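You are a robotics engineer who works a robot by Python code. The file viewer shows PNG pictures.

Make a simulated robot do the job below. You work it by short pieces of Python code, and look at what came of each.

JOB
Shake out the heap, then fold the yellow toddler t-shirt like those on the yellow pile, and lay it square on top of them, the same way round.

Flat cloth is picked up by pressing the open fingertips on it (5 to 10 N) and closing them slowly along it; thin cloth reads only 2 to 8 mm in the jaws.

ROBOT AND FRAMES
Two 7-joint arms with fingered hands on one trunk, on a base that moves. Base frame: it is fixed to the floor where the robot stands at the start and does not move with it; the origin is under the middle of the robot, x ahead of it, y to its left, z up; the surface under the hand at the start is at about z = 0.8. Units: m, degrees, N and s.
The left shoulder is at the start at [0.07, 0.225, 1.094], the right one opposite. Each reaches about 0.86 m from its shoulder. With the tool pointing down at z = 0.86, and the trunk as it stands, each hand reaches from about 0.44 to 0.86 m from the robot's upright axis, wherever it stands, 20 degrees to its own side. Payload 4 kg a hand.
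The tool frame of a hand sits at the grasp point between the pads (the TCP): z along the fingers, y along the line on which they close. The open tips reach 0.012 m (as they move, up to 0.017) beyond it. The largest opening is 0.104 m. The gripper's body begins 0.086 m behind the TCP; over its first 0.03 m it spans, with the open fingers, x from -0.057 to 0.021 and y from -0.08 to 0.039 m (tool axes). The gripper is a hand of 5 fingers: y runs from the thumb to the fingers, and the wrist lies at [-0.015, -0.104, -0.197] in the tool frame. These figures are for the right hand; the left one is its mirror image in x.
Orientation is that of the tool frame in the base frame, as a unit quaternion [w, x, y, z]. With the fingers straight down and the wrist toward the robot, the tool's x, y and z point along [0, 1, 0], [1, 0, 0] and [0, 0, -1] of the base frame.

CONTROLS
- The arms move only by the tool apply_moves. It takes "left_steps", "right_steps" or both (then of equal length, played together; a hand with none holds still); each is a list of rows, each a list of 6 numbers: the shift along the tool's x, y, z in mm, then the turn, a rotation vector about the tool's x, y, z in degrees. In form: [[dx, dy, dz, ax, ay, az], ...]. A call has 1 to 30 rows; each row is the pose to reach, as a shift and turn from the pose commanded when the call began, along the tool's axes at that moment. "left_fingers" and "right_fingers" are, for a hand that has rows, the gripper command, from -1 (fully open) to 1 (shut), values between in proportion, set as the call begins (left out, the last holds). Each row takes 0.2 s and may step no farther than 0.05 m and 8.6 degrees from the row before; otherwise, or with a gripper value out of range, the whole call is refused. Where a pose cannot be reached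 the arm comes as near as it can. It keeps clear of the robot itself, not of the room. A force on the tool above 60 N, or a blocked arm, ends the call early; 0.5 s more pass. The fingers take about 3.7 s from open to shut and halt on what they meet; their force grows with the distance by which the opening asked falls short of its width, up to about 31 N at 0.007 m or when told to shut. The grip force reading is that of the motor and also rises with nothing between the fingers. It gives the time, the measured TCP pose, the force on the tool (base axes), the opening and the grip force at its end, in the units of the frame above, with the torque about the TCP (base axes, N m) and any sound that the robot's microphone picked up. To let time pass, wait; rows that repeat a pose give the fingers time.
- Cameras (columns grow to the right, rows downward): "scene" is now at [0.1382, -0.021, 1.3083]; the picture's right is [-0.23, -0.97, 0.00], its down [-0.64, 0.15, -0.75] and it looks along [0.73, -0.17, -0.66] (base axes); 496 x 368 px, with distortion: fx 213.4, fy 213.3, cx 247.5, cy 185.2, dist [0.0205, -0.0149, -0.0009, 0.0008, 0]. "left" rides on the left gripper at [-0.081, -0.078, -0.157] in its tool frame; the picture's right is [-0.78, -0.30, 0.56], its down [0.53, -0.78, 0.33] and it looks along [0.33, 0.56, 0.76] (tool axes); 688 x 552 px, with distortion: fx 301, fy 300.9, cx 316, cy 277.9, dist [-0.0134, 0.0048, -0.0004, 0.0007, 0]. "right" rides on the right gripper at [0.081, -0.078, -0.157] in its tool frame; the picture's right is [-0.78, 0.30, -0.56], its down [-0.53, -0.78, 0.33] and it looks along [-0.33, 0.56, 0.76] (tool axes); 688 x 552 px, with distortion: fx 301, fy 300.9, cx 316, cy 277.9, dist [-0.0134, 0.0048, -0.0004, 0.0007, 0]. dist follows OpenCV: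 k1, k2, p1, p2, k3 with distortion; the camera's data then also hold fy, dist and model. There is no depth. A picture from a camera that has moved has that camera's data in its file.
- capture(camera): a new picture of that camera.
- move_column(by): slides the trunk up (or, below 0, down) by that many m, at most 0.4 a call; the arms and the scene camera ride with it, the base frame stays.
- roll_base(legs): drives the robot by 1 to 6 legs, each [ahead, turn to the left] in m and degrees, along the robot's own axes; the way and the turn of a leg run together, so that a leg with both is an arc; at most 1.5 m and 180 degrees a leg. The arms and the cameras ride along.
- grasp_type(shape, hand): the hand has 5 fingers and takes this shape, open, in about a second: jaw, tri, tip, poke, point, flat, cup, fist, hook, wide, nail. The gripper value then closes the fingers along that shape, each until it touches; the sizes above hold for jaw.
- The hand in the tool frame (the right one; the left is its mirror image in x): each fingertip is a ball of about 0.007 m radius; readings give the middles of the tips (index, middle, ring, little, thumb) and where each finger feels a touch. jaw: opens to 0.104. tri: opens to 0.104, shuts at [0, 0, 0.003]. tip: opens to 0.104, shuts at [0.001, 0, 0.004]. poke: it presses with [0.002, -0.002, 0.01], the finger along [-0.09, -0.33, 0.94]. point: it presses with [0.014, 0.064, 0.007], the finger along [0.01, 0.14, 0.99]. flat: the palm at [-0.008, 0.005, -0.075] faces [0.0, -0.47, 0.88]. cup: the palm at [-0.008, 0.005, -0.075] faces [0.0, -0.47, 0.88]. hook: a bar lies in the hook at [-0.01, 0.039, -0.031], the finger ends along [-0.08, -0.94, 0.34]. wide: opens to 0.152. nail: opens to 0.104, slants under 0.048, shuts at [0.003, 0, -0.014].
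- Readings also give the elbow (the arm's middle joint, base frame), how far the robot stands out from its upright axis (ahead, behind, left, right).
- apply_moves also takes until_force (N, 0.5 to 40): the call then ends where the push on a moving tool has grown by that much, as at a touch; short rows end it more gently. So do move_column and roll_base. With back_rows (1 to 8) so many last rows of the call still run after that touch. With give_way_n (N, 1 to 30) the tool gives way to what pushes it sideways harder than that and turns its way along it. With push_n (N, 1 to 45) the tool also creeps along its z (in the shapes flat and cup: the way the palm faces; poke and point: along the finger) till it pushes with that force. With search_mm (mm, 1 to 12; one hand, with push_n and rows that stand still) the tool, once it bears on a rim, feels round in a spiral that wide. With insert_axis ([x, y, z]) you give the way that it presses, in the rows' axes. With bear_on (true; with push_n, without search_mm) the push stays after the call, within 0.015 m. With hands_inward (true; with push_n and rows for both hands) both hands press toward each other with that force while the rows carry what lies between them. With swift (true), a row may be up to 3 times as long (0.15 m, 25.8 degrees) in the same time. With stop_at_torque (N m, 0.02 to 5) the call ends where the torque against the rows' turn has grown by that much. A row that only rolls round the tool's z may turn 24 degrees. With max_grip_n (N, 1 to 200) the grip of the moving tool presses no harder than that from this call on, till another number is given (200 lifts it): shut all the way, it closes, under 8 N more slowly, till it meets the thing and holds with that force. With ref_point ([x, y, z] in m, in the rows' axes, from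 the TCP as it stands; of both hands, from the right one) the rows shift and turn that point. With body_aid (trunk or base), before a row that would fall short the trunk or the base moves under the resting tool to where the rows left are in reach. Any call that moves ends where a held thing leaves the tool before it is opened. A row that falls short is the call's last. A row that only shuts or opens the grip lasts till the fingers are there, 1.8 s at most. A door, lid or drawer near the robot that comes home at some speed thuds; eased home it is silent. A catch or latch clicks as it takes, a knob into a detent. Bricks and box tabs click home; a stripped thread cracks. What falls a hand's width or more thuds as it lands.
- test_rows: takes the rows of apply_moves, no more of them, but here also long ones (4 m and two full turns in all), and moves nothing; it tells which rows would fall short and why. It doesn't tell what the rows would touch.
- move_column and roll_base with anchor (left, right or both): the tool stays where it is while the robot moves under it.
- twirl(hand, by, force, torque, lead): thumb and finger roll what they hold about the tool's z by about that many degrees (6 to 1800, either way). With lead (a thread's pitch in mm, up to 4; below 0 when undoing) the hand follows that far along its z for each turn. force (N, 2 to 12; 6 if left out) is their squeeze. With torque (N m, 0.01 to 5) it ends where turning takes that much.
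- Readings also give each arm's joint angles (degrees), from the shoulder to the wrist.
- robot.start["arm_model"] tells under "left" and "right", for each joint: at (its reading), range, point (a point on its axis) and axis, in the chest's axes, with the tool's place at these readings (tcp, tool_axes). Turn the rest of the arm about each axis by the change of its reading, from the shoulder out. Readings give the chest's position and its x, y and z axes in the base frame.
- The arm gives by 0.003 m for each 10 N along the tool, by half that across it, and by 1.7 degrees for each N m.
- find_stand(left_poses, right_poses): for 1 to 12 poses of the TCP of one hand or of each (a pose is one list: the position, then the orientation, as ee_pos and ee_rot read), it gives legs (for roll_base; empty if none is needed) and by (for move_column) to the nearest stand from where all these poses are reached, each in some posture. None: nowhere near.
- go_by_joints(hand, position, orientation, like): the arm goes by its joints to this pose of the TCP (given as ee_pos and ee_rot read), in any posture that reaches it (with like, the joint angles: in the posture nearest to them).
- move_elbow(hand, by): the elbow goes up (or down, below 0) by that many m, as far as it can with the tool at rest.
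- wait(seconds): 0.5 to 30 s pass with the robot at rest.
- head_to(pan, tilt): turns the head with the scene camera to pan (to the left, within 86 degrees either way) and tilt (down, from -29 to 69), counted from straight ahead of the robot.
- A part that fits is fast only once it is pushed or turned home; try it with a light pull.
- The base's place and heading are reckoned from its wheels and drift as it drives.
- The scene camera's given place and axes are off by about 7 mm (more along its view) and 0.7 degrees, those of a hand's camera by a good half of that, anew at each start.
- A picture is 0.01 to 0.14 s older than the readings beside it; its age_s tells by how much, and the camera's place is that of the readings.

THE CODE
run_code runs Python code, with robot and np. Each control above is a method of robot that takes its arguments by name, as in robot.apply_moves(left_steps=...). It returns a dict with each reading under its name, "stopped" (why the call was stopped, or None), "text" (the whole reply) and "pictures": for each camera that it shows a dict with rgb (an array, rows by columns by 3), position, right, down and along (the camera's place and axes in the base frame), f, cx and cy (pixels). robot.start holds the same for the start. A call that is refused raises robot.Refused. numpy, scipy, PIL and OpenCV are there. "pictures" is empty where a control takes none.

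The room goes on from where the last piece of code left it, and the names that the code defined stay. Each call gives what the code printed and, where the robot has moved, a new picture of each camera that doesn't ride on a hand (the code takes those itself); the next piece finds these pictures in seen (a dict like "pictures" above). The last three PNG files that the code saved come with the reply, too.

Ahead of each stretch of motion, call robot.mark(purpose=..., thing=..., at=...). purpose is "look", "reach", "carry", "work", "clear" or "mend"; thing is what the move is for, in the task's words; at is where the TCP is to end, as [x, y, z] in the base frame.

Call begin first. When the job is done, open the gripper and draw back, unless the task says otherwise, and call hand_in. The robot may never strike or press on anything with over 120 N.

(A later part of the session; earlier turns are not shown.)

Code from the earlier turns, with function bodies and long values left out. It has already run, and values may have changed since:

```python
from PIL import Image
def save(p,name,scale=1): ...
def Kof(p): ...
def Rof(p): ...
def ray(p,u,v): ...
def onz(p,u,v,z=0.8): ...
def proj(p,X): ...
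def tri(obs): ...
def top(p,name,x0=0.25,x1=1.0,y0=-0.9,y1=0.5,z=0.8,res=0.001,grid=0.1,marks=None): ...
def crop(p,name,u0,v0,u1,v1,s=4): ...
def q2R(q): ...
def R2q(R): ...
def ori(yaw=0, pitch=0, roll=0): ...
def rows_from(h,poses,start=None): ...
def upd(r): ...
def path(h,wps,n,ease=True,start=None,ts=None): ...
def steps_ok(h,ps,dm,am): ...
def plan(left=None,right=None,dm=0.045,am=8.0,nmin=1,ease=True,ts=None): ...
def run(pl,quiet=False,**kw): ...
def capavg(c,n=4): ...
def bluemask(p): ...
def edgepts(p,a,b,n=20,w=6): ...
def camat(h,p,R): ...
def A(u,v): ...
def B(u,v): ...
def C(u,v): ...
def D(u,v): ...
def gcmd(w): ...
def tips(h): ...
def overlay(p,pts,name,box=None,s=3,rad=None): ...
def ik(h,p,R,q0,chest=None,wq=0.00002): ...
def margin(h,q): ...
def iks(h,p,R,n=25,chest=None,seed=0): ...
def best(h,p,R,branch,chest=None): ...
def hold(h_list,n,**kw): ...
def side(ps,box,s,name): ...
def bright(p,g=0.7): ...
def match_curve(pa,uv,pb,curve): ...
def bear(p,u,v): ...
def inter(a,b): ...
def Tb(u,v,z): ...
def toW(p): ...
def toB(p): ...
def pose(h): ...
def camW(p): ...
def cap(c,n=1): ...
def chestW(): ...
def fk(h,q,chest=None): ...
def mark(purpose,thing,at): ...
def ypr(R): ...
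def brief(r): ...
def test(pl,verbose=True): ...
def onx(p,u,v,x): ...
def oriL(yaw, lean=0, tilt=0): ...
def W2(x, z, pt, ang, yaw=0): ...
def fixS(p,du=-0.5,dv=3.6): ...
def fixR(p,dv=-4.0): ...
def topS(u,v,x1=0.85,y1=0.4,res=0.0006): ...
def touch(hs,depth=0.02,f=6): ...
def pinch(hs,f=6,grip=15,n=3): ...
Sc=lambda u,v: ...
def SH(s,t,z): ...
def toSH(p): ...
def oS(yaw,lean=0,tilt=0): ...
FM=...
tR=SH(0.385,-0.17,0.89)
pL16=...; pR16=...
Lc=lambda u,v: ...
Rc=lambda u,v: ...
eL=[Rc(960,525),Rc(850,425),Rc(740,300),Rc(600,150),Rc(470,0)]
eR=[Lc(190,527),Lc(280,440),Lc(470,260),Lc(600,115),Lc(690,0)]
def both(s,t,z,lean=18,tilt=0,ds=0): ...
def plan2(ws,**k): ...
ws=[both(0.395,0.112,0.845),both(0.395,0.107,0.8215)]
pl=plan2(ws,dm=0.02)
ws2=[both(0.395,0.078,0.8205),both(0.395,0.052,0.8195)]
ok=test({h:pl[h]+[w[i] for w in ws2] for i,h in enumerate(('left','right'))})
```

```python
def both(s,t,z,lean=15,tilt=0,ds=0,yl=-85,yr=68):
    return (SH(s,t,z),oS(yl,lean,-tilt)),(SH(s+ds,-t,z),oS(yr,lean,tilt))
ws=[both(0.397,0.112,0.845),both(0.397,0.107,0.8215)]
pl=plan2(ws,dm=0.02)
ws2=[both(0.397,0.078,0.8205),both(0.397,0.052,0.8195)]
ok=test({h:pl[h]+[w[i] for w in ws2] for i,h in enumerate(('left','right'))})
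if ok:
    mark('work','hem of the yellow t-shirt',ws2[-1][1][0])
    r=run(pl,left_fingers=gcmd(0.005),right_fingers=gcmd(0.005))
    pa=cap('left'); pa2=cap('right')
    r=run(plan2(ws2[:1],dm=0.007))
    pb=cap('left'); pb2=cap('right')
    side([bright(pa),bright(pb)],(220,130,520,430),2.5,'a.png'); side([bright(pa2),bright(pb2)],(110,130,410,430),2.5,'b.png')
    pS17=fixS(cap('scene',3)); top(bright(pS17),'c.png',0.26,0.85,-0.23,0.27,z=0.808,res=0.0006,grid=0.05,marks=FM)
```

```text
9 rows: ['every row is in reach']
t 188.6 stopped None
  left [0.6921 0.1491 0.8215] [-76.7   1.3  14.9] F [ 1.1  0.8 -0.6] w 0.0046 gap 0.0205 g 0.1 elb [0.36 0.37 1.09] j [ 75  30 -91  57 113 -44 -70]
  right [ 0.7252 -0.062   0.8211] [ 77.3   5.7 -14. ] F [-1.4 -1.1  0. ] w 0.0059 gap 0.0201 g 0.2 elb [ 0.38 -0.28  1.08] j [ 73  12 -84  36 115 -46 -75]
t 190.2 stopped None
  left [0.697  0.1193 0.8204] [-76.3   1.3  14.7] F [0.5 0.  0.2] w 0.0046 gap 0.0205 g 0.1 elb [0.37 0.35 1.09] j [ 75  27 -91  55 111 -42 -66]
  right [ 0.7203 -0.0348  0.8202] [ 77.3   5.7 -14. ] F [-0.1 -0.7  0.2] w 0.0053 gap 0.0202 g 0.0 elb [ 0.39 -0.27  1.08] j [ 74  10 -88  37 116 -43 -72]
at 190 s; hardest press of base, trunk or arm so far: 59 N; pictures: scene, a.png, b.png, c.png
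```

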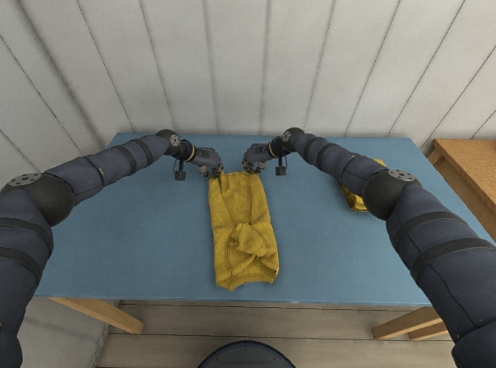

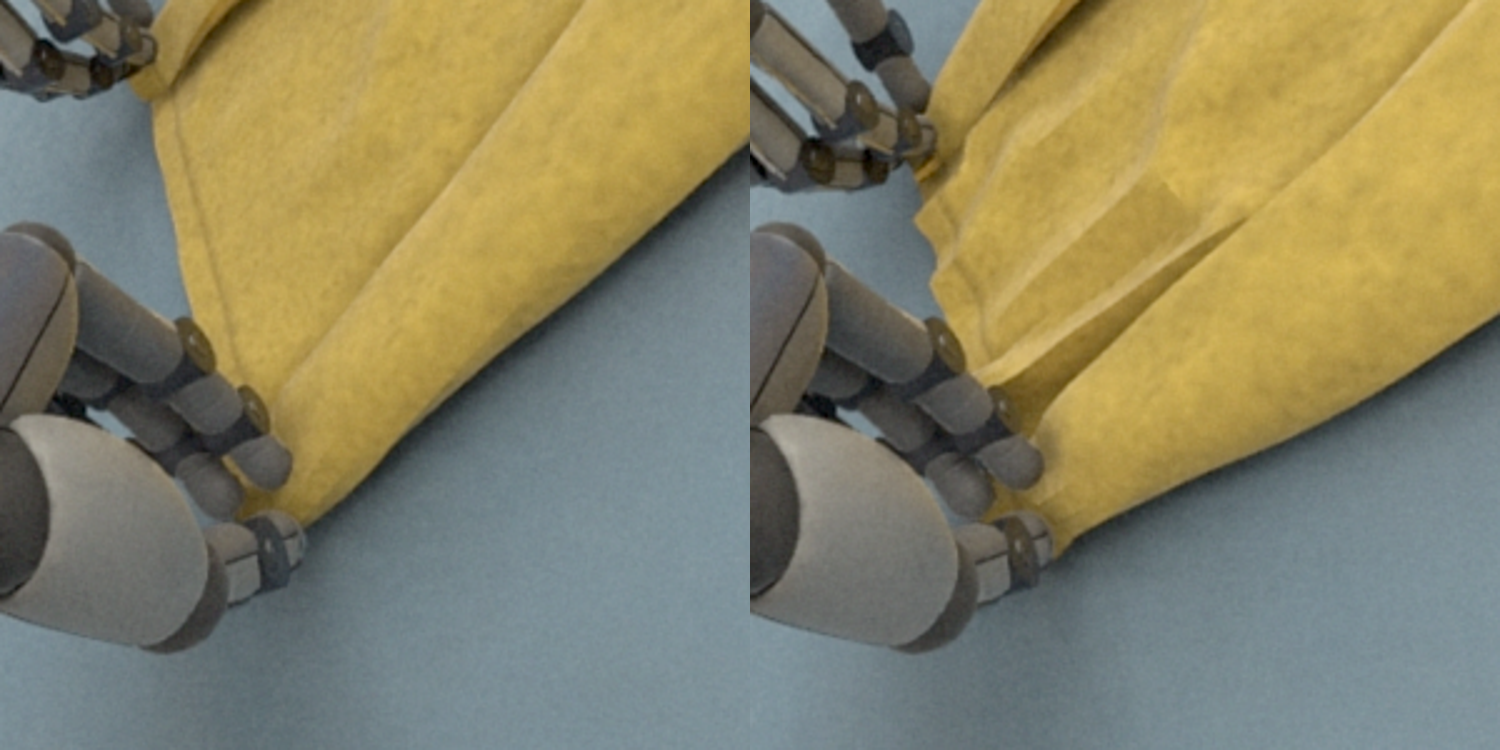

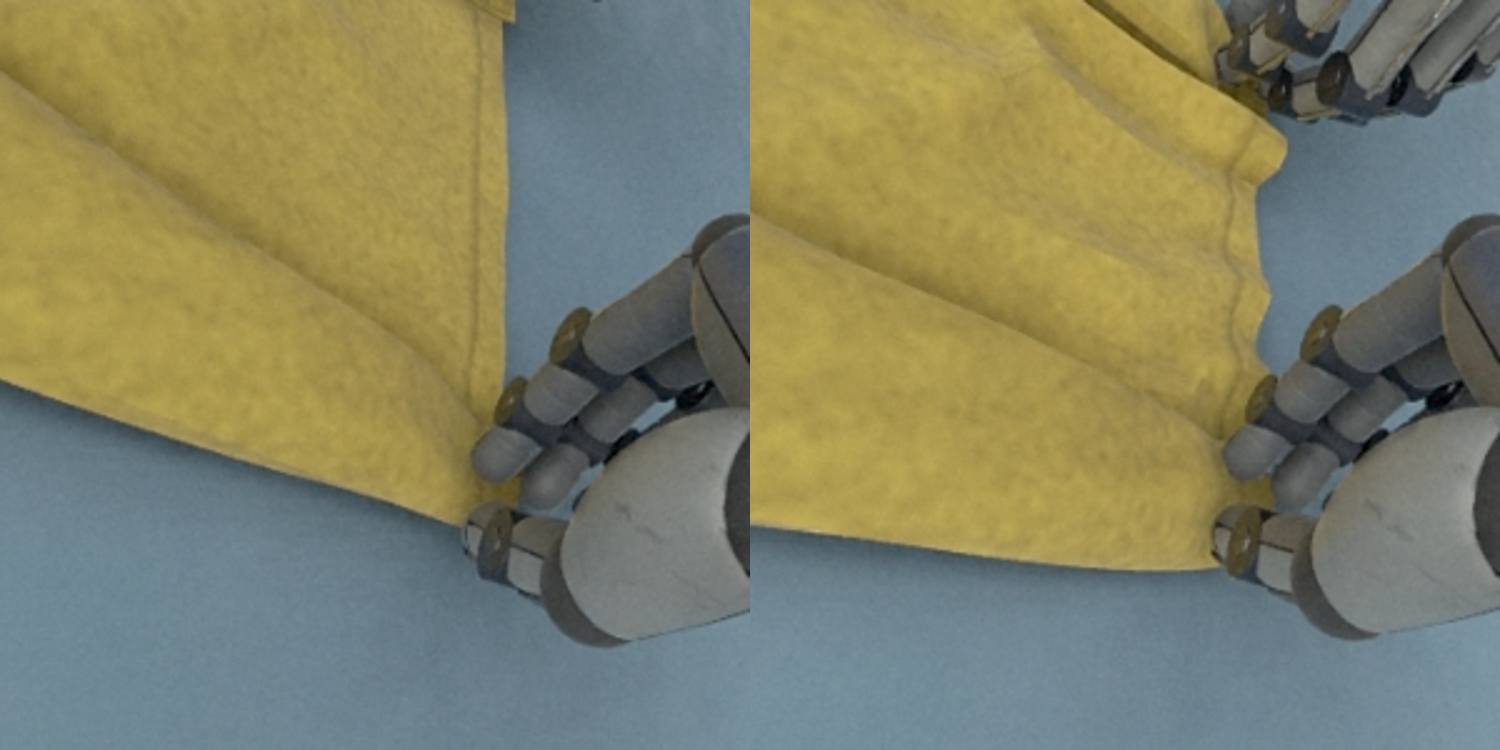

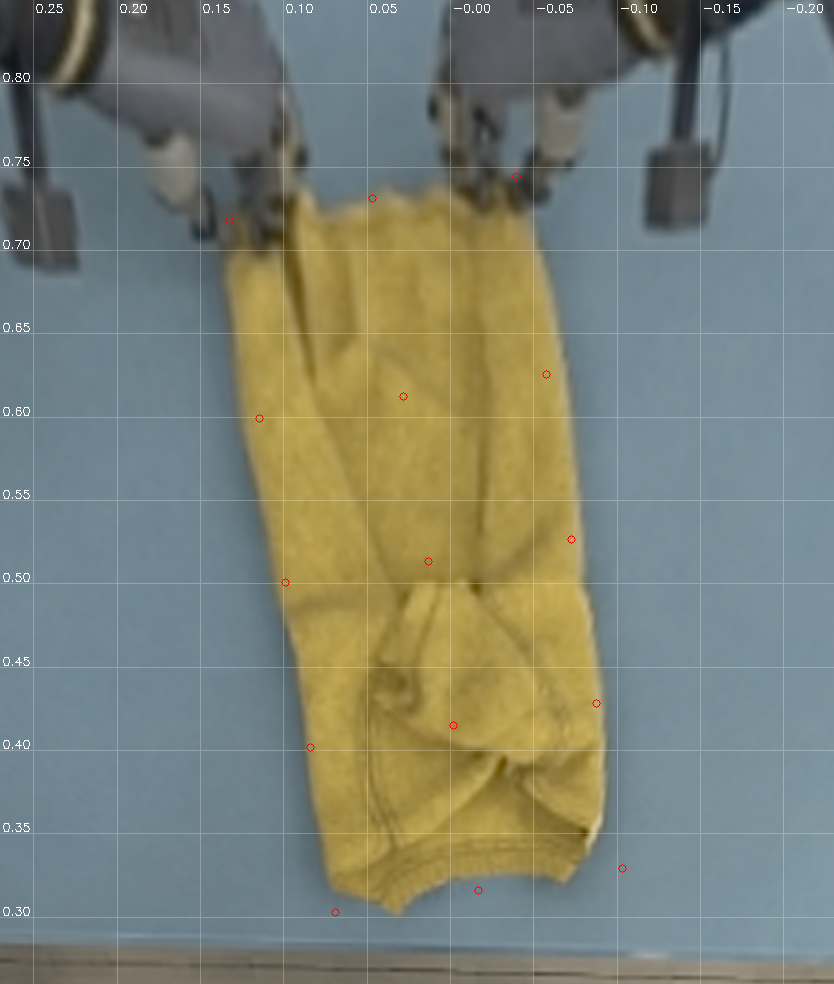

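```python
mark('mend','hem of the yellow t-shirt',both(0.397,0.112,0.82)[1][0])
r=run(plan2([both(0.397,0.112,0.820)],dm=0.009),quiet=True)
r=run(plan2([both(0.397,0.112,0.838),both(0.397,0.10,0.85)],dm=0.015),left_fingers=gcmd(0.05),right_fingers=gcmd(0.05))
pL18=cap('left',2); pR18=fixR(cap('right',2))
crop(bright(pL18),'a.png',200,60,560,420,3); crop(bright(pR18),'b.png',70,60,430,420,3)
pS18=fixS(cap('scene',3)); top(bright(pS18),'c.png',0.26,0.85,-0.23,0.27,z=0.808,res=0.0006,grid=0.05,marks=FM)
```

```text
t 192.8 stopped None
  left [0.6934 0.1427 0.8507] [-76.7   1.3  14.9] F [ 1.5  1.3 -0.2] w 0.0483 gap 0.0640 g 0.0 elb [0.36 0.37 1.11] j [ 78  31 -92  59 112 -45 -66]
  right [ 0.7238 -0.0559  0.8502] [ 77.3   5.6 -13.9] F [-0.1 -0.1 -0.5] w 0.0469 gap 0.0633 g 0.0 elb [ 0.38 -0.29  1.09] j [ 76  14 -87  41 114 -46 -70]
at 193 s; hardest press of base, trunk or arm so far: 59 N; pictures: scene, a.png, b.png, c.png
```

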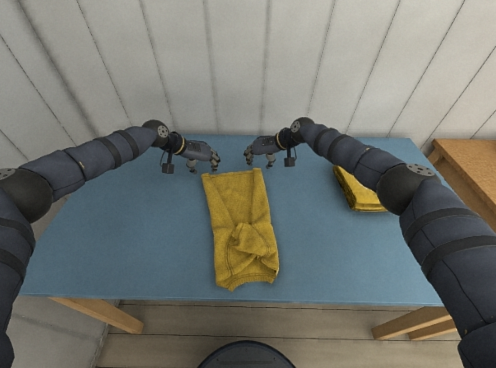

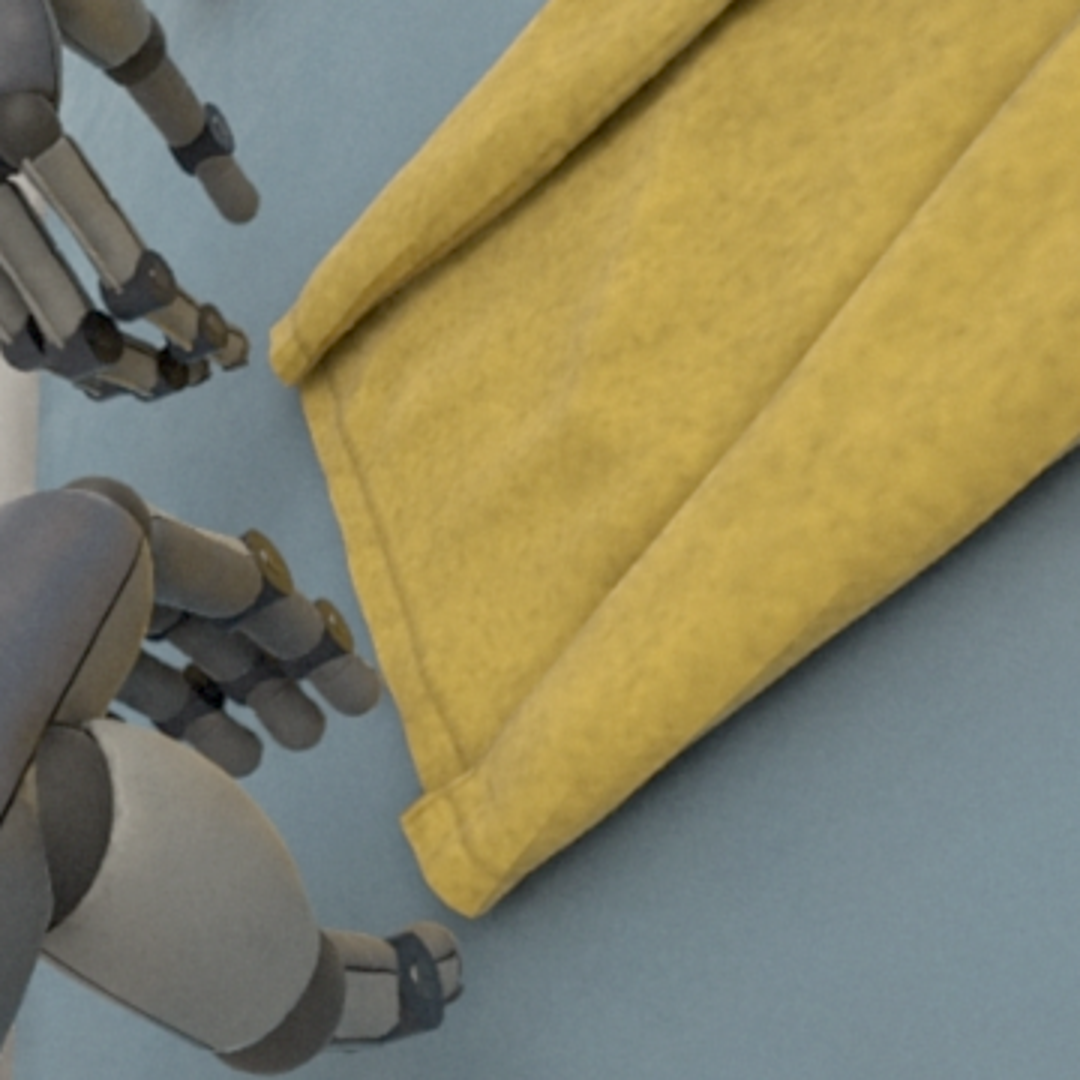

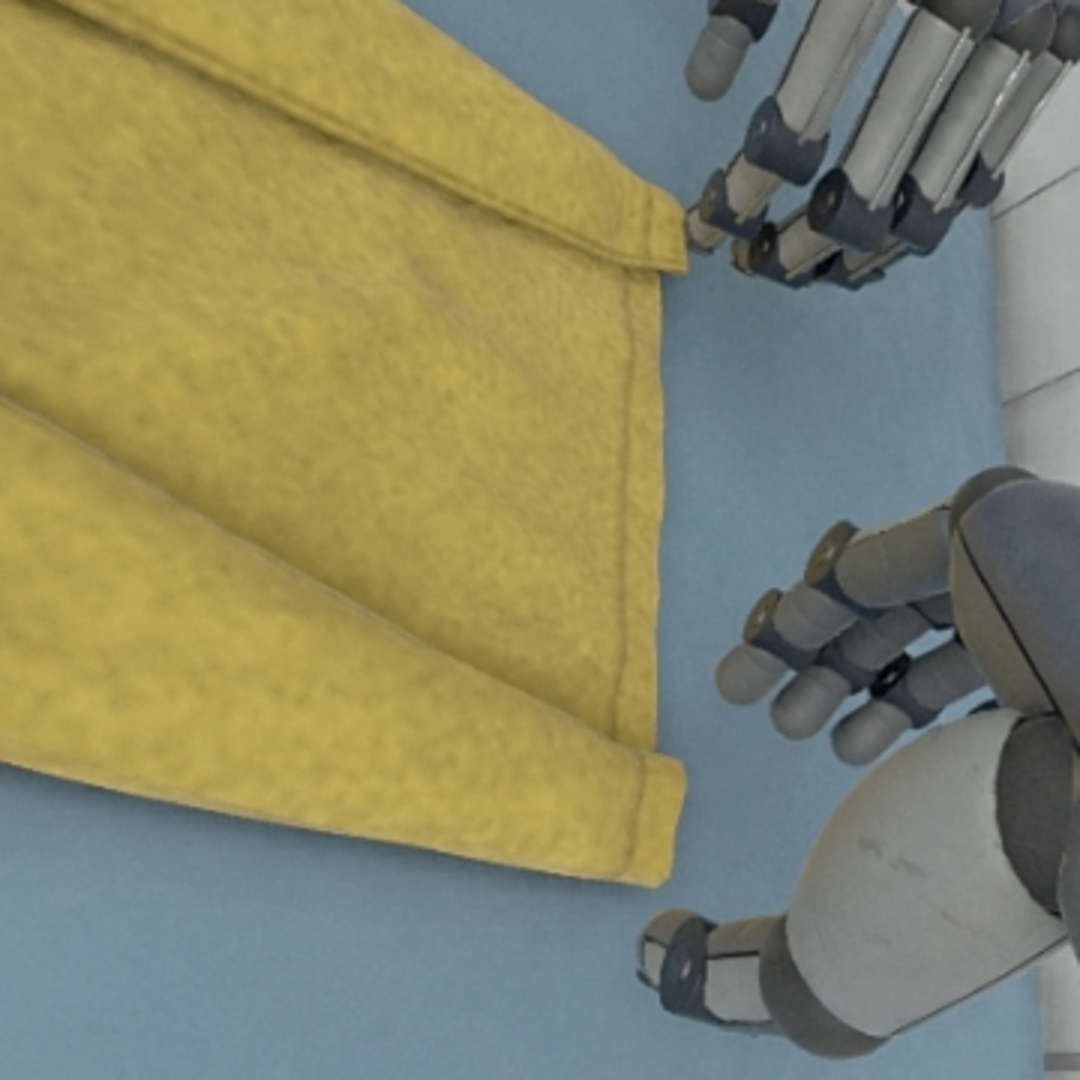

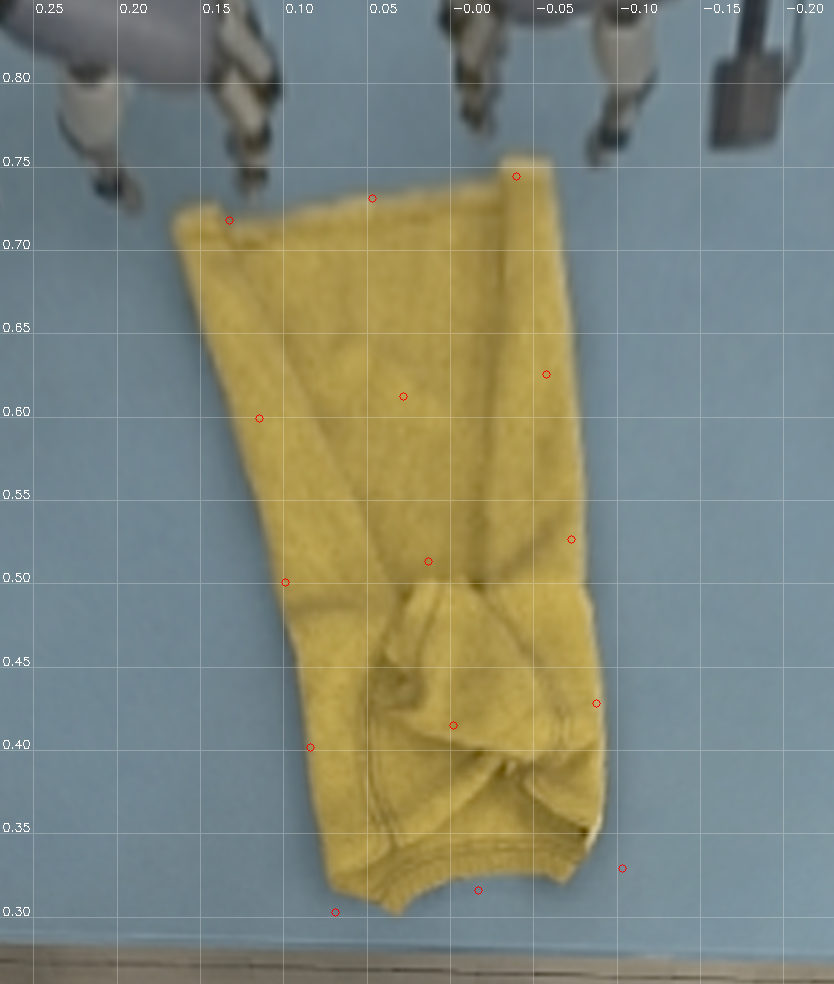

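```python
Lc=lambda u,v:(200+u/3-0.33,60+v/3-0.33); Rc=lambda u,v:(70+u/3-0.33,60+v/3-0.33)
for nm,a,b in [('L tip',(402,820),(687,274)),('L tip stitch',(446,788),(648,268)),('L outer',(475,917),(683,205)),('R tip',(292,385),(686,765)),('R tip stitch',(312,365),(645,753)),('R outer',(273,328),(660,887))]:
    X,e=tri([(pL18,*Lc(*a)),(pR18,*Rc(*b))]); print(nm,toSH(X).round(3),np.round(e,4))
mark('reach','hem corners of the yellow t-shirt',pose('right')[0])
for h in('left','right'): r=upd(robot.grasp_type(shape='tip',hand=h))
brief(r); print(r['left_fingertips'],r['right_fingertips'])
side([bright(cap('left')),bright(cap('right'))],(0,0,688,552),1.1,'c.png')
```

```text
L tip [0.418 0.088 0.814] [0.0015 0.0015]
L tip stitch [0.406 0.085 0.809] [0.0015 0.0015]
L outer [0.412 0.117 0.812] [0.0059 0.0059]
R tip [ 0.417 -0.08   0.812] [0.0043 0.0043]
R tip stitch [ 0.405 -0.079  0.811] [0.0031 0.0031]
R outer [ 0.415 -0.112  0.811] [0.0008 0.0008]
t 194.6 stopped None
  left [0.694  0.1423 0.8503] [-76.7   1.3  14.9] F [ 1.3  1.3 -0.4] w 0.0963 gap 0.0862 g 0.1 elb [0.36 0.37 1.11] j [ 78  31 -91  59 112 -45 -66]
  right [ 0.7239 -0.0562  0.8501] [ 77.3   5.6 -13.9] F [-0.1 -0.2 -0.5] w 0.0998 gap 0.0851 g 0.1 elb [ 0.38 -0.29  1.09] j [ 76  14 -87  41 114 -46 -70]
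[[0.0001, 0.0562, 0.003], [0.0088, -0.0036, -0.0472], [0.0249, -0.0067, -0.0548], [0.0355, -0.0094, -0.061], [0.0, -0.0599, 0.0011]] [[-0.0006, 0.0574, 0.0033], [-0.0088, -0.0043, -0.0412], [-0.0245, -0.0075, -0.0501], [-0.0369, -0.009, -0.0569], [-0.0001, -0.0585, 0.0022]]
at 195 s; hardest press of base, trunk or arm so far: 59 N; pictures: scene, c.png
```

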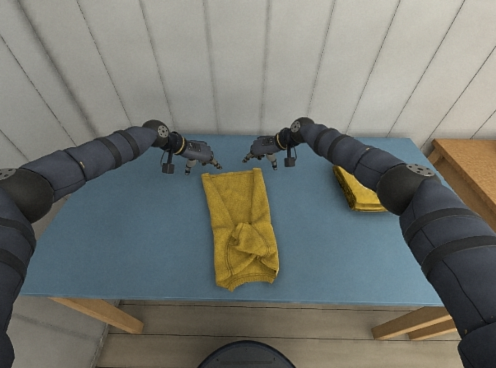

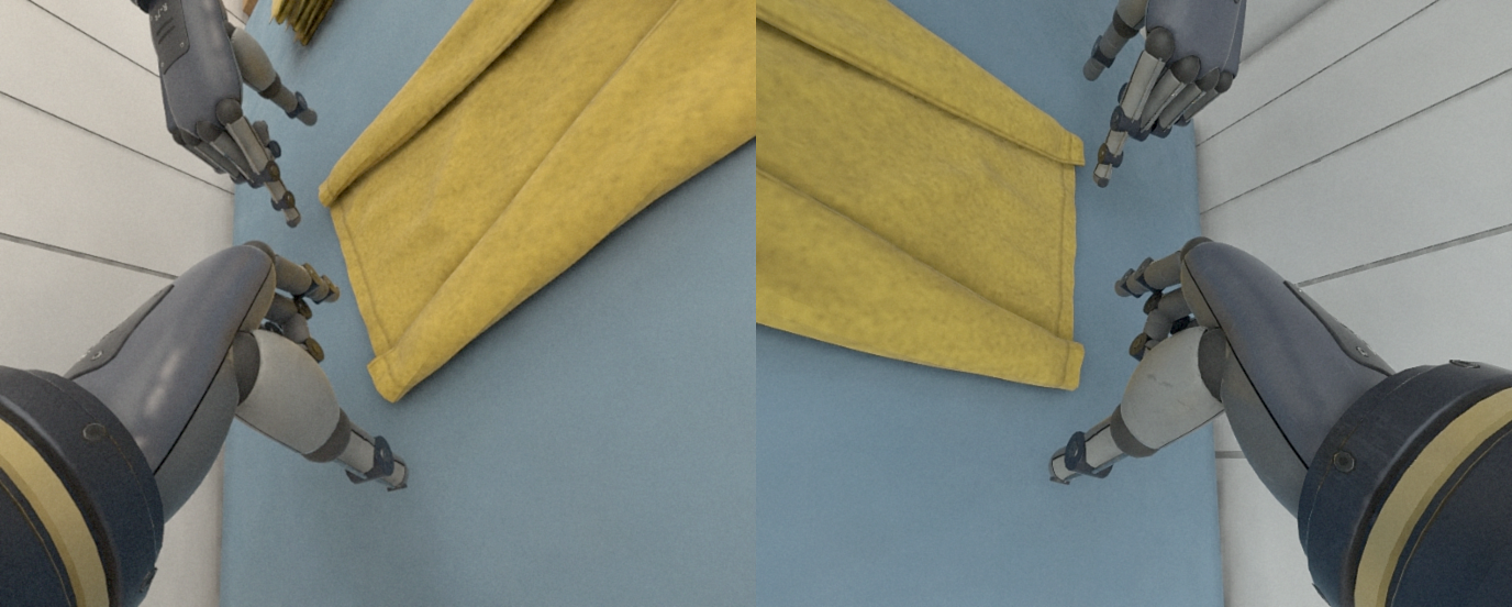

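```python
oL=ori(-81,-1.5,15); oR=ori(80,-1.5,-15)
iL=SH(0.400,0.069,0.8092); iR=SH(0.404,-0.062,0.8092)
tL=iL-oL.apply([0,0.057,0.003]); tR=iR-oR.apply([0,0.0575,0.0033]); print(toSH(tL),toSH(tR))
up=np.array([0,0,0.015])
pl=plan(left=[(tL+up,oL),(tL,oL)],right=[(tR+up,oR),(tR,oR)],dm=0.012,am=5)
if test(pl):
    mark('reach','hem corners of the yellow t-shirt',tR)
    r=run(pl)
    print(toSH(tips('left')[0]),toSH(tips('left')[4]),toSH(tips('right')[0]),toSH(tips('right')[4]))
    pa=cap('left'); pa2=cap('right')
    r=hold(['left','right'],2,left_fingers=gcmd(0.055),right_fingers=gcmd(0.055)); brief(r)
    print(toSH(tips('left')[0]),toSH(tips('left')[4]),toSH(tips('right')[0]),toSH(tips('right')[4]))
    pb=cap('left'); pb2=cap('right')
    side([bright(pa),bright(pb)],(200,100,500,450),2.5,'a.png'); side([bright(pa2),bright(pb2)],(130,100,430,450),2.5,'b.png')
```

```text
[0.3989256  0.12589977 0.81358887] [ 0.38478881 -0.11609306  0.81389164]
6 rows: ['every row is in reach']
t 198.6 stopped None
  left [0.6913 0.1677 0.8137] [-81.   -1.7  15.1] F [0.1 0.9 0.5] w 0.0966 gap 0.0871 g 0.0 elb [0.36 0.36 1.09] j [ 74  30 -89  53 113 -48 -77]
  right [ 0.7137 -0.0733  0.8141] [ 80.4  -1.3 -15. ] F [-1.  -0.5  0.3] w 0.0969 gap 0.0861 g 0.0 elb [ 0.38 -0.29  1.08] j [ 75  13 -89  40 110 -47 -72]
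[0.40065304 0.06804322 0.80873222] [0.39895192 0.18571923 0.81441674] [ 0.40324705 -0.06026018  0.81085349] [ 0.36663312 -0.17152868  0.81493181]
t 201.1 stopped None
  left [0.6911 0.168  0.814 ] [-81.   -1.7  15.1] F [0.4 1.5 1.7] w 0.0553 gap 0.0510 g 0.1 elb [0.36 0.36 1.09] j [ 74  30 -89  53 113 -48 -77]
  right [ 0.7137 -0.0734  0.8144] [ 80.4  -1.3 -15. ] F [-1.2 -0.5  0.3] w 0.0532 gap 0.0505 g 0.1 elb [ 0.38 -0.29  1.08] j [ 75  13 -89  40 110 -47 -72]
[0.39977114 0.090232   0.80901813] [0.39914654 0.16095762 0.81249762] [ 0.39685332 -0.08400546  0.80918503] [ 0.3743045  -0.14959329  0.81211045]
at 201 s; hardest press of base, trunk or arm so far: 59 N; pictures: scene, a.png, b.png
```

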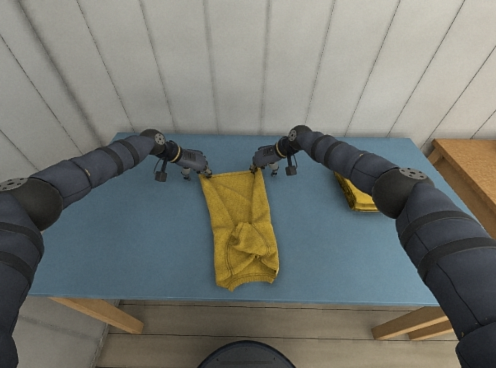

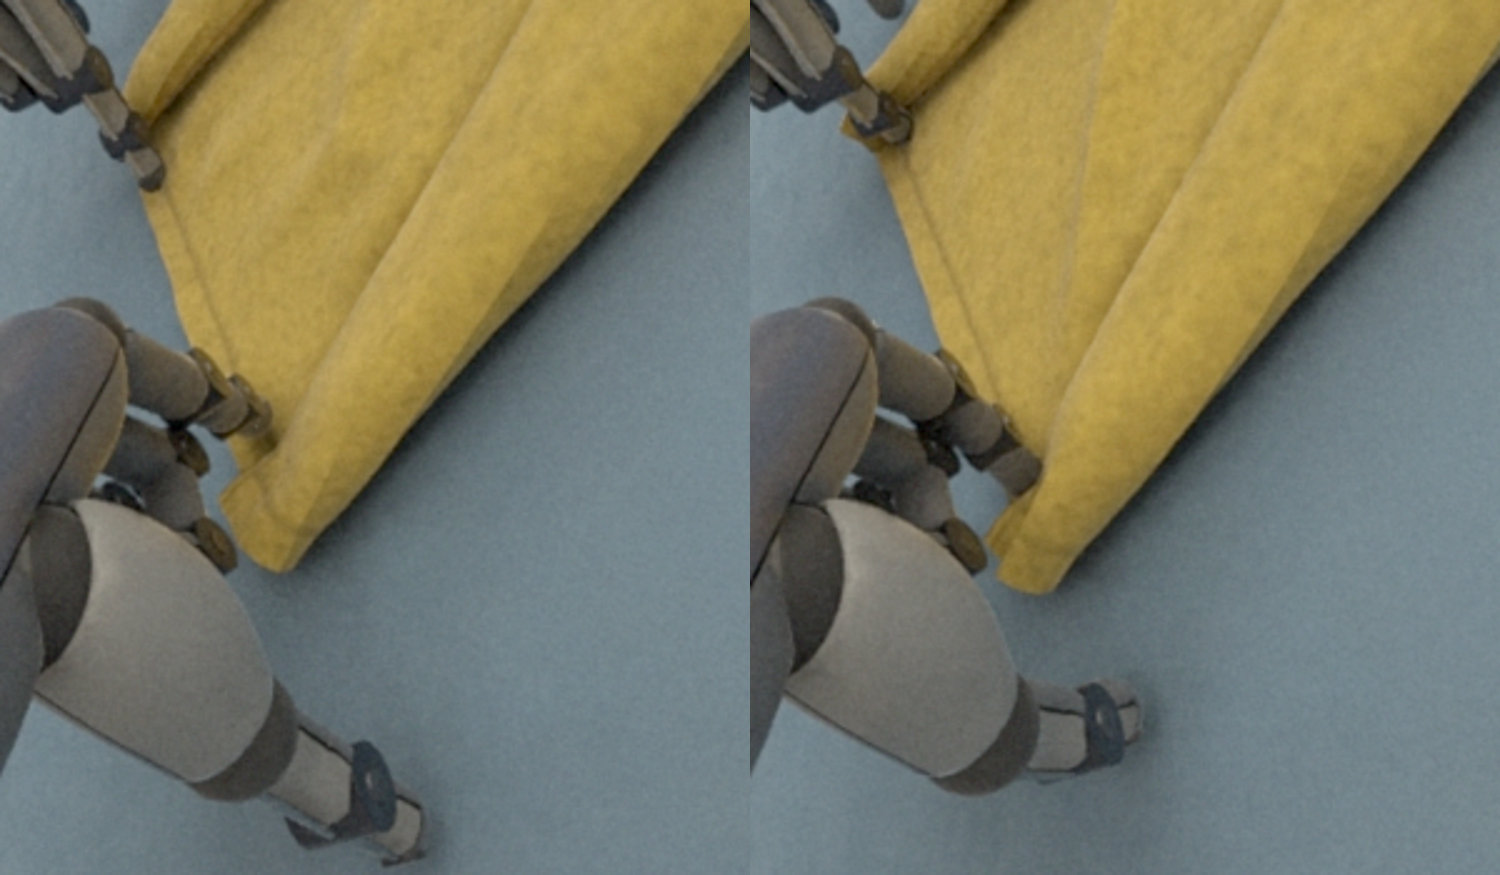

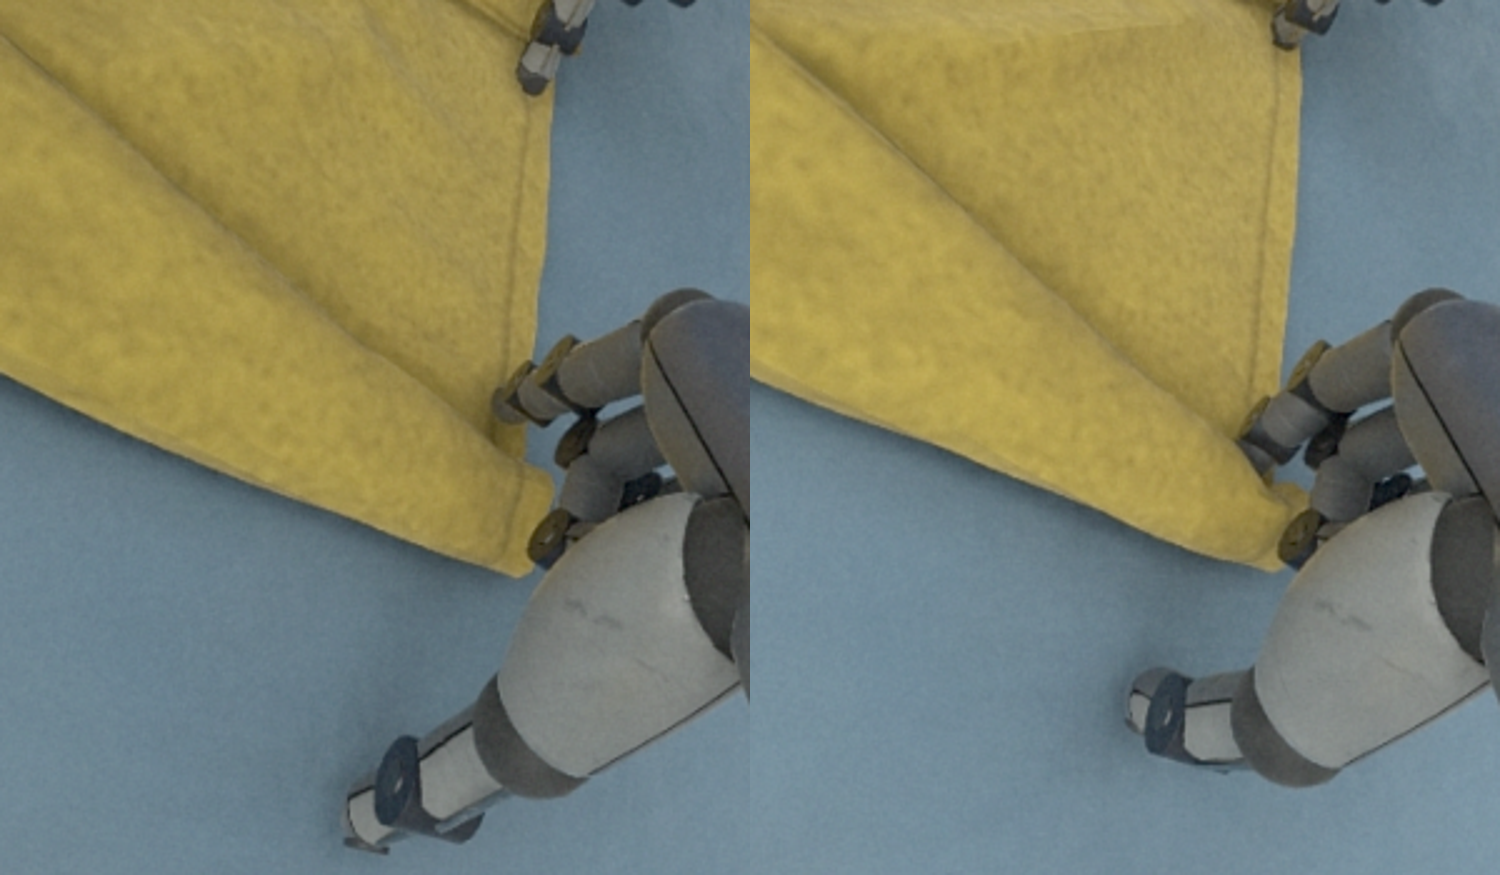

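```python
r=hold(['left','right'],2,left_fingers=gcmd(0.025),right_fingers=gcmd(0.025)); brief(r)
print(toSH(tips('left')[0]),toSH(tips('left')[4]),toSH(tips('right')[0]),toSH(tips('right')[4]))
pb=cap('left',2); pb2=cap('right',2)
def panel(items,name):
    ims=[np.array(Image.fromarray(bright(p)['rgb']).crop(b).resize((int((b[2]-b[0])*s),int((b[3]-b[1])*s)),Image.BICUBIC)) for p,b,s in items]
    H=max(i.shape[0] for i in ims); Image.fromarray(np.hstack([np.pad(i,((0,H-i.shape[0]),(0,0),(0,0))) for i in ims])).save(name)
panel([(pb,(260,230,420,400),4.5),(pb2,(220,230,380,400),4.5)],'a.png')
panel([(pb,(200,70,310,190),6),(pb2,(290,40,400,160),6)],'b.png')
```

```text
t 202.9 stopped None
  left [0.6911 0.1676 0.8138] [-81.   -1.7  15.1] F [0.3 1.1 0.1] w 0.015 gap 0.0133 g 1.7 elb [0.36 0.36 1.09] j [ 74  30 -89  53 113 -48 -77]
  right [ 0.7138 -0.0733  0.8144] [ 80.4  -1.3 -15. ] F [-1.1 -0.6  0.5] w 0.0234 gap 0.0277 g 0.1 elb [ 0.38 -0.29  1.08] j [ 75  13 -89  40 110 -47 -72]
[0.39833342 0.11585558 0.81099743] [0.39839852 0.13604285 0.81174565] [ 0.39123351 -0.09791951  0.81038485] [ 0.37850641 -0.13477015  0.81155579]
at 203 s; hardest press of base, trunk or arm so far: 59 N; pictures: scene, a.png, b.png
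```

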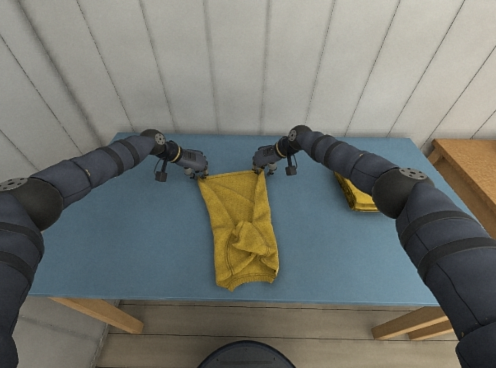

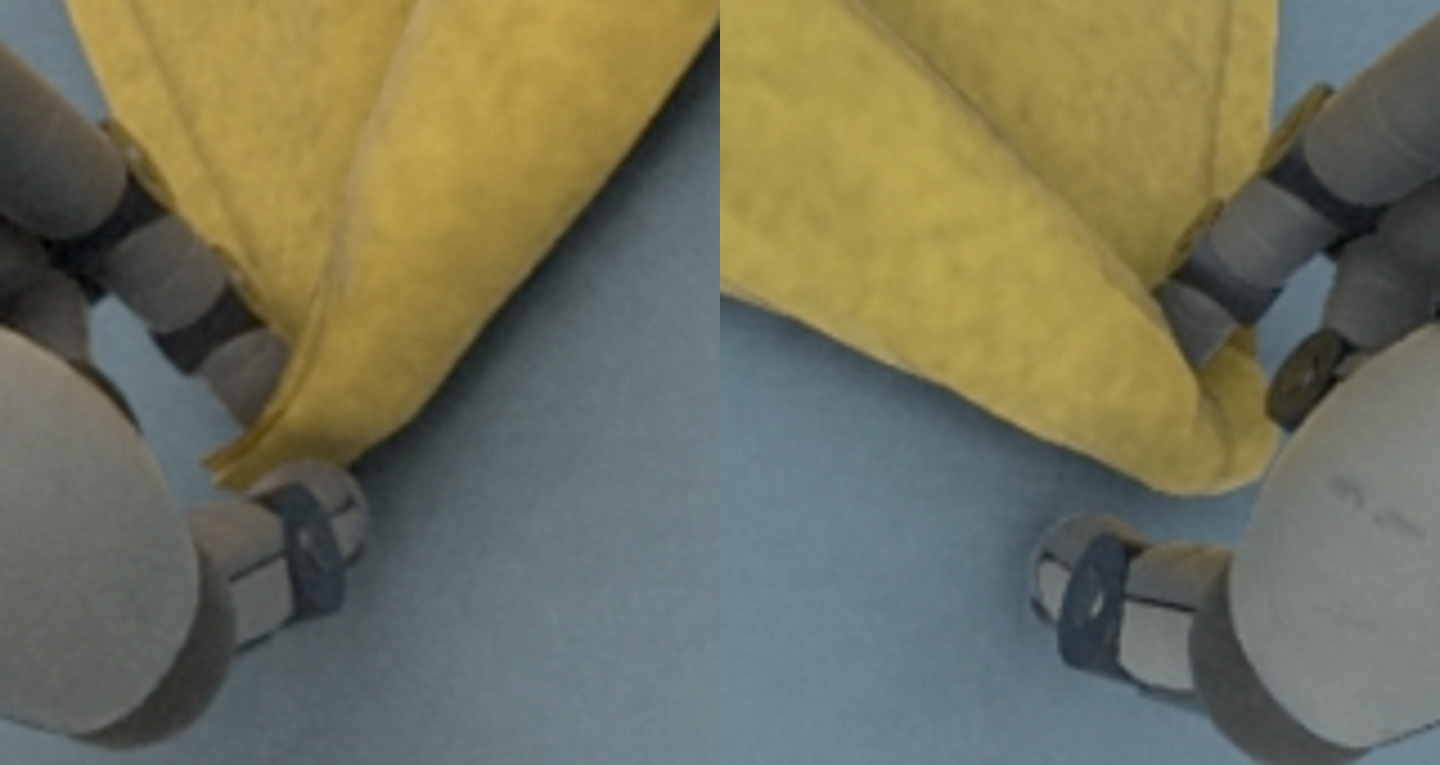

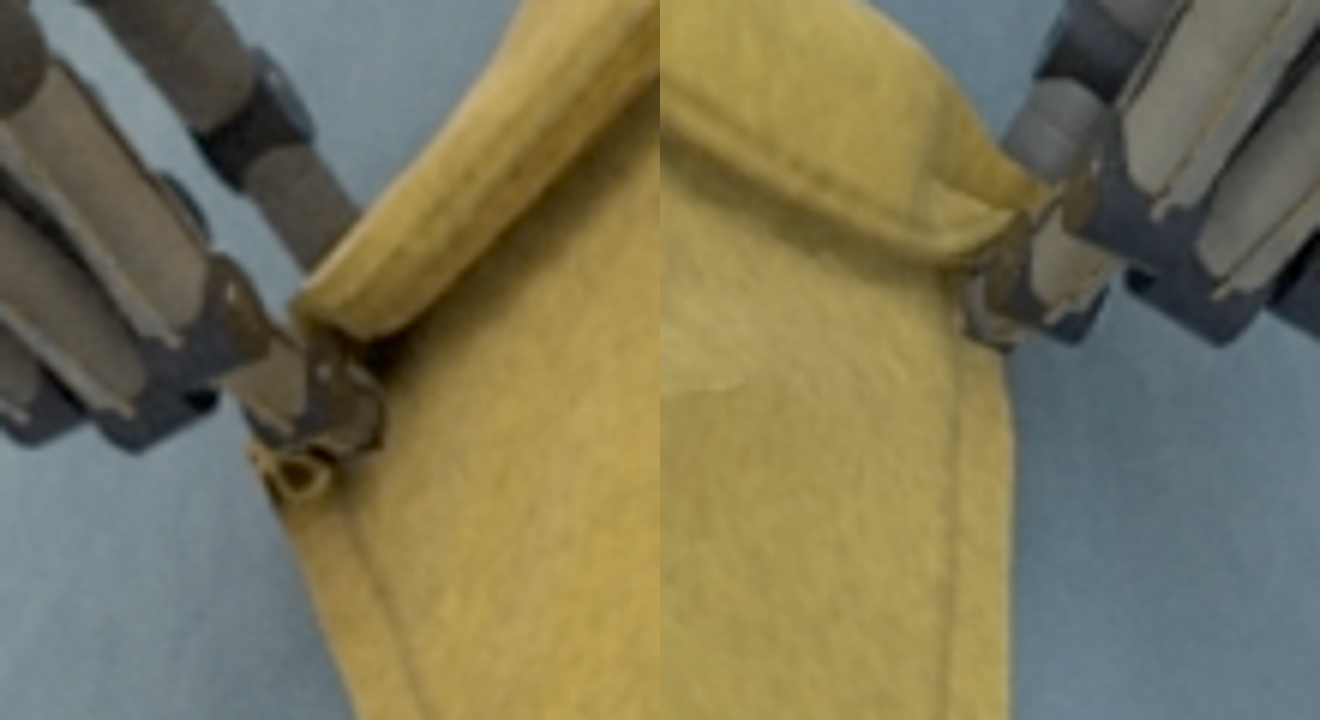

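```python
r=hold(['left'],2,left_fingers=1,max_grip_n=12)
p,R=pose('right'); t=SH(*(toSH(p)+[-0.003,-0.014,0.008]))
r=run(plan(right=[(t,R)],dm=0.006)); print(toSH(tips('right')[0]),toSH(tips('right')[4]))
pb=cap('left',2); pb2=cap('right',2)
panel([(pb,(260,230,420,400),4.5),(pb2,(220,230,380,400),4.5)],'a.png')
panel([(pb,(190,50,310,190),6),(pb2,(290,40,400,160),6)],'b.png')
```

```text
t 205.3 stopped None
  left [0.6912 0.1676 0.8138] [-81.   -1.7  15.1] F [ 0.2  0.8 -0.1] w 0.0109 gap 0.0117 g 12.1 elb [0.36 0.36 1.09] j [ 74  30 -89  53 113 -48 -76]
  right [ 0.7128 -0.0877  0.8219] [ 80.5  -1.3 -15. ] F [-0.5 -0.8 -0.5] w 0.0241 gap 0.0277 g 0.1 elb [ 0.38 -0.3   1.09] j [ 77  16 -92  42 113 -47 -72]
[ 0.38796275 -0.11199079  0.81787988] [ 0.37530888 -0.14886633  0.81906099]
at 205 s; hardest press of base, trunk or arm so far: 59 N; pictures: scene, a.png, b.png
```

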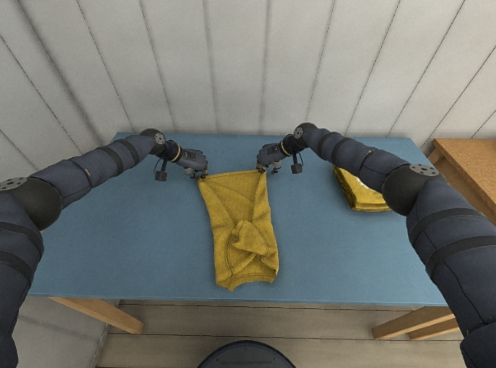

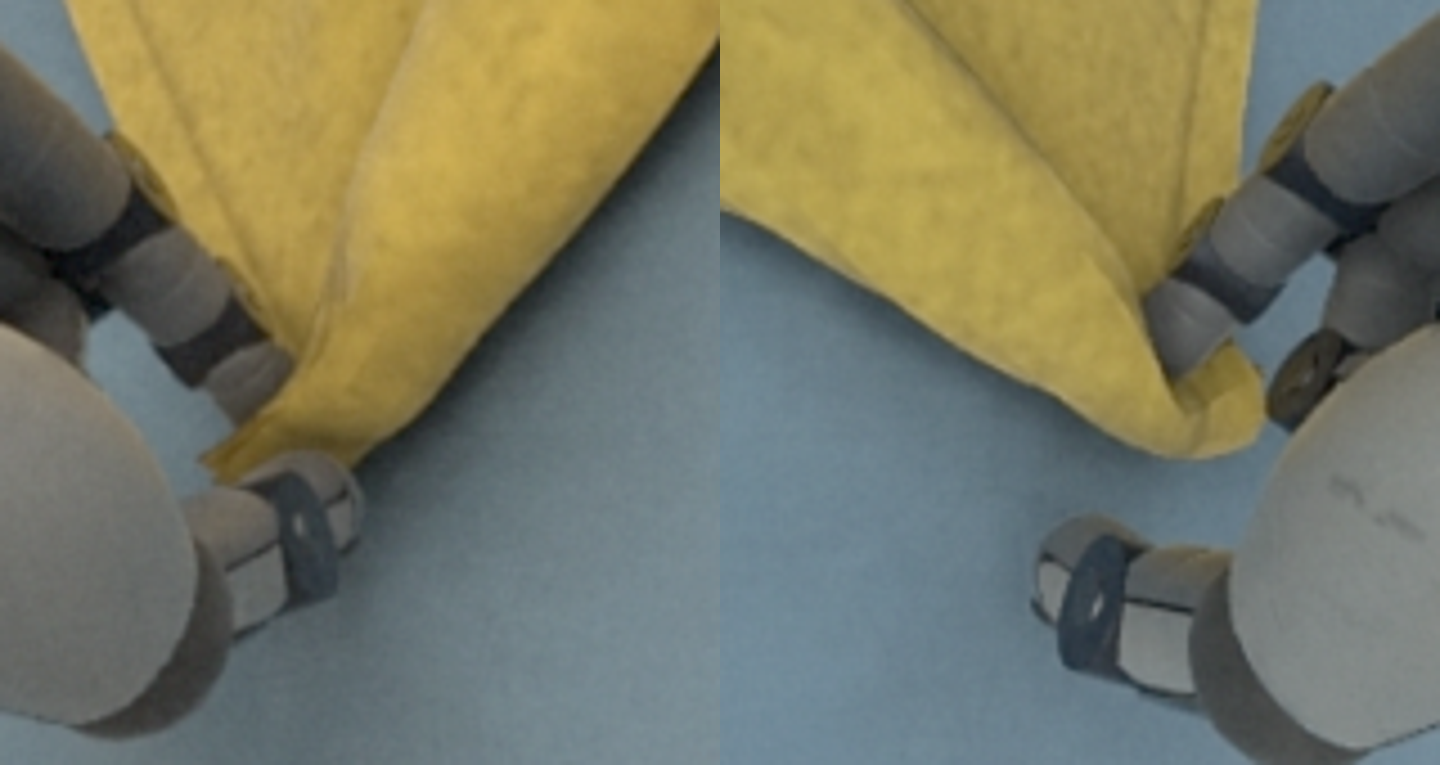

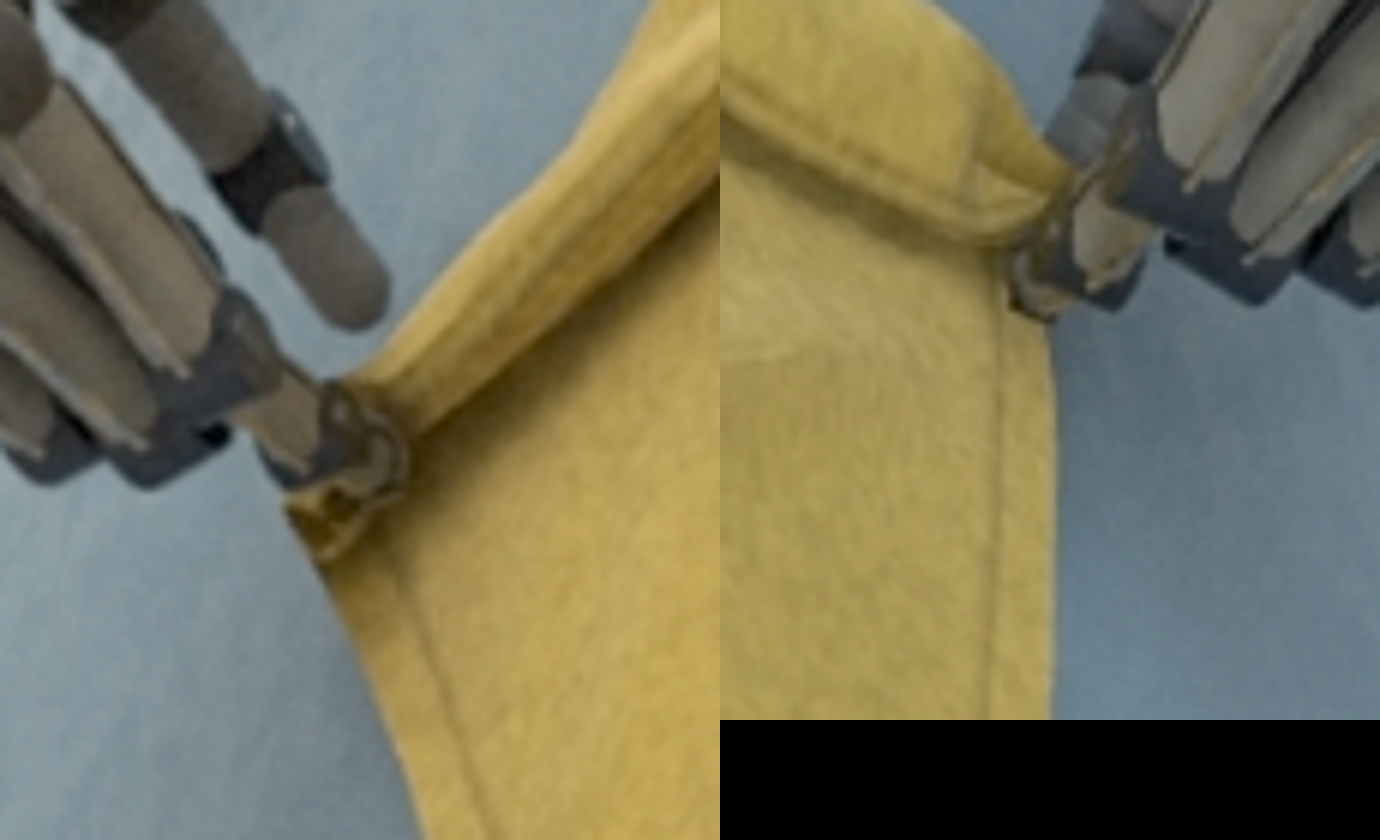

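```python
p,R=pose('right'); t=SH(*(toSH(p)+[0.001,0.005,-0.005]))
r=run({'right':[(p+(t-p)*k,R) for k in(0.5,1,1,1,1)]},right_fingers=1,max_grip_n=12,quiet=True)
r=hold(['right'],2); brief(r); print(toSH(tips('right')[0]),toSH(tips('right')[4]))
pb=cap('left',2); pb2=cap('right',2)
panel([(pb,(190,50,310,190),6),(pb2,(220,230,380,400),4.5)],'a.png')
```

```text
t 207.6 stopped None
  left [0.6911 0.1676 0.8137] [-81.   -1.7  15.1] F [ 0.3  0.9 -0.1] w 0.0109 gap 0.0117 g 11.7 elb [0.36 0.36 1.09] j [ 74  30 -89  53 113 -48 -76]
  right [ 0.7131 -0.0832  0.8171] [ 80.4  -1.3 -15. ] F [-0.2 -1.4 -0.1] w 0.0 gap 0.0105 g 11.9 elb [ 0.38 -0.3   1.09] j [ 76  15 -92  41 113 -47 -72]
[ 0.38289358 -0.12139251  0.81262718] [ 0.38039265 -0.13541079  0.81307775]
at 208 s; hardest press of base, trunk or arm so far: 59 N; pictures: scene, a.png
```

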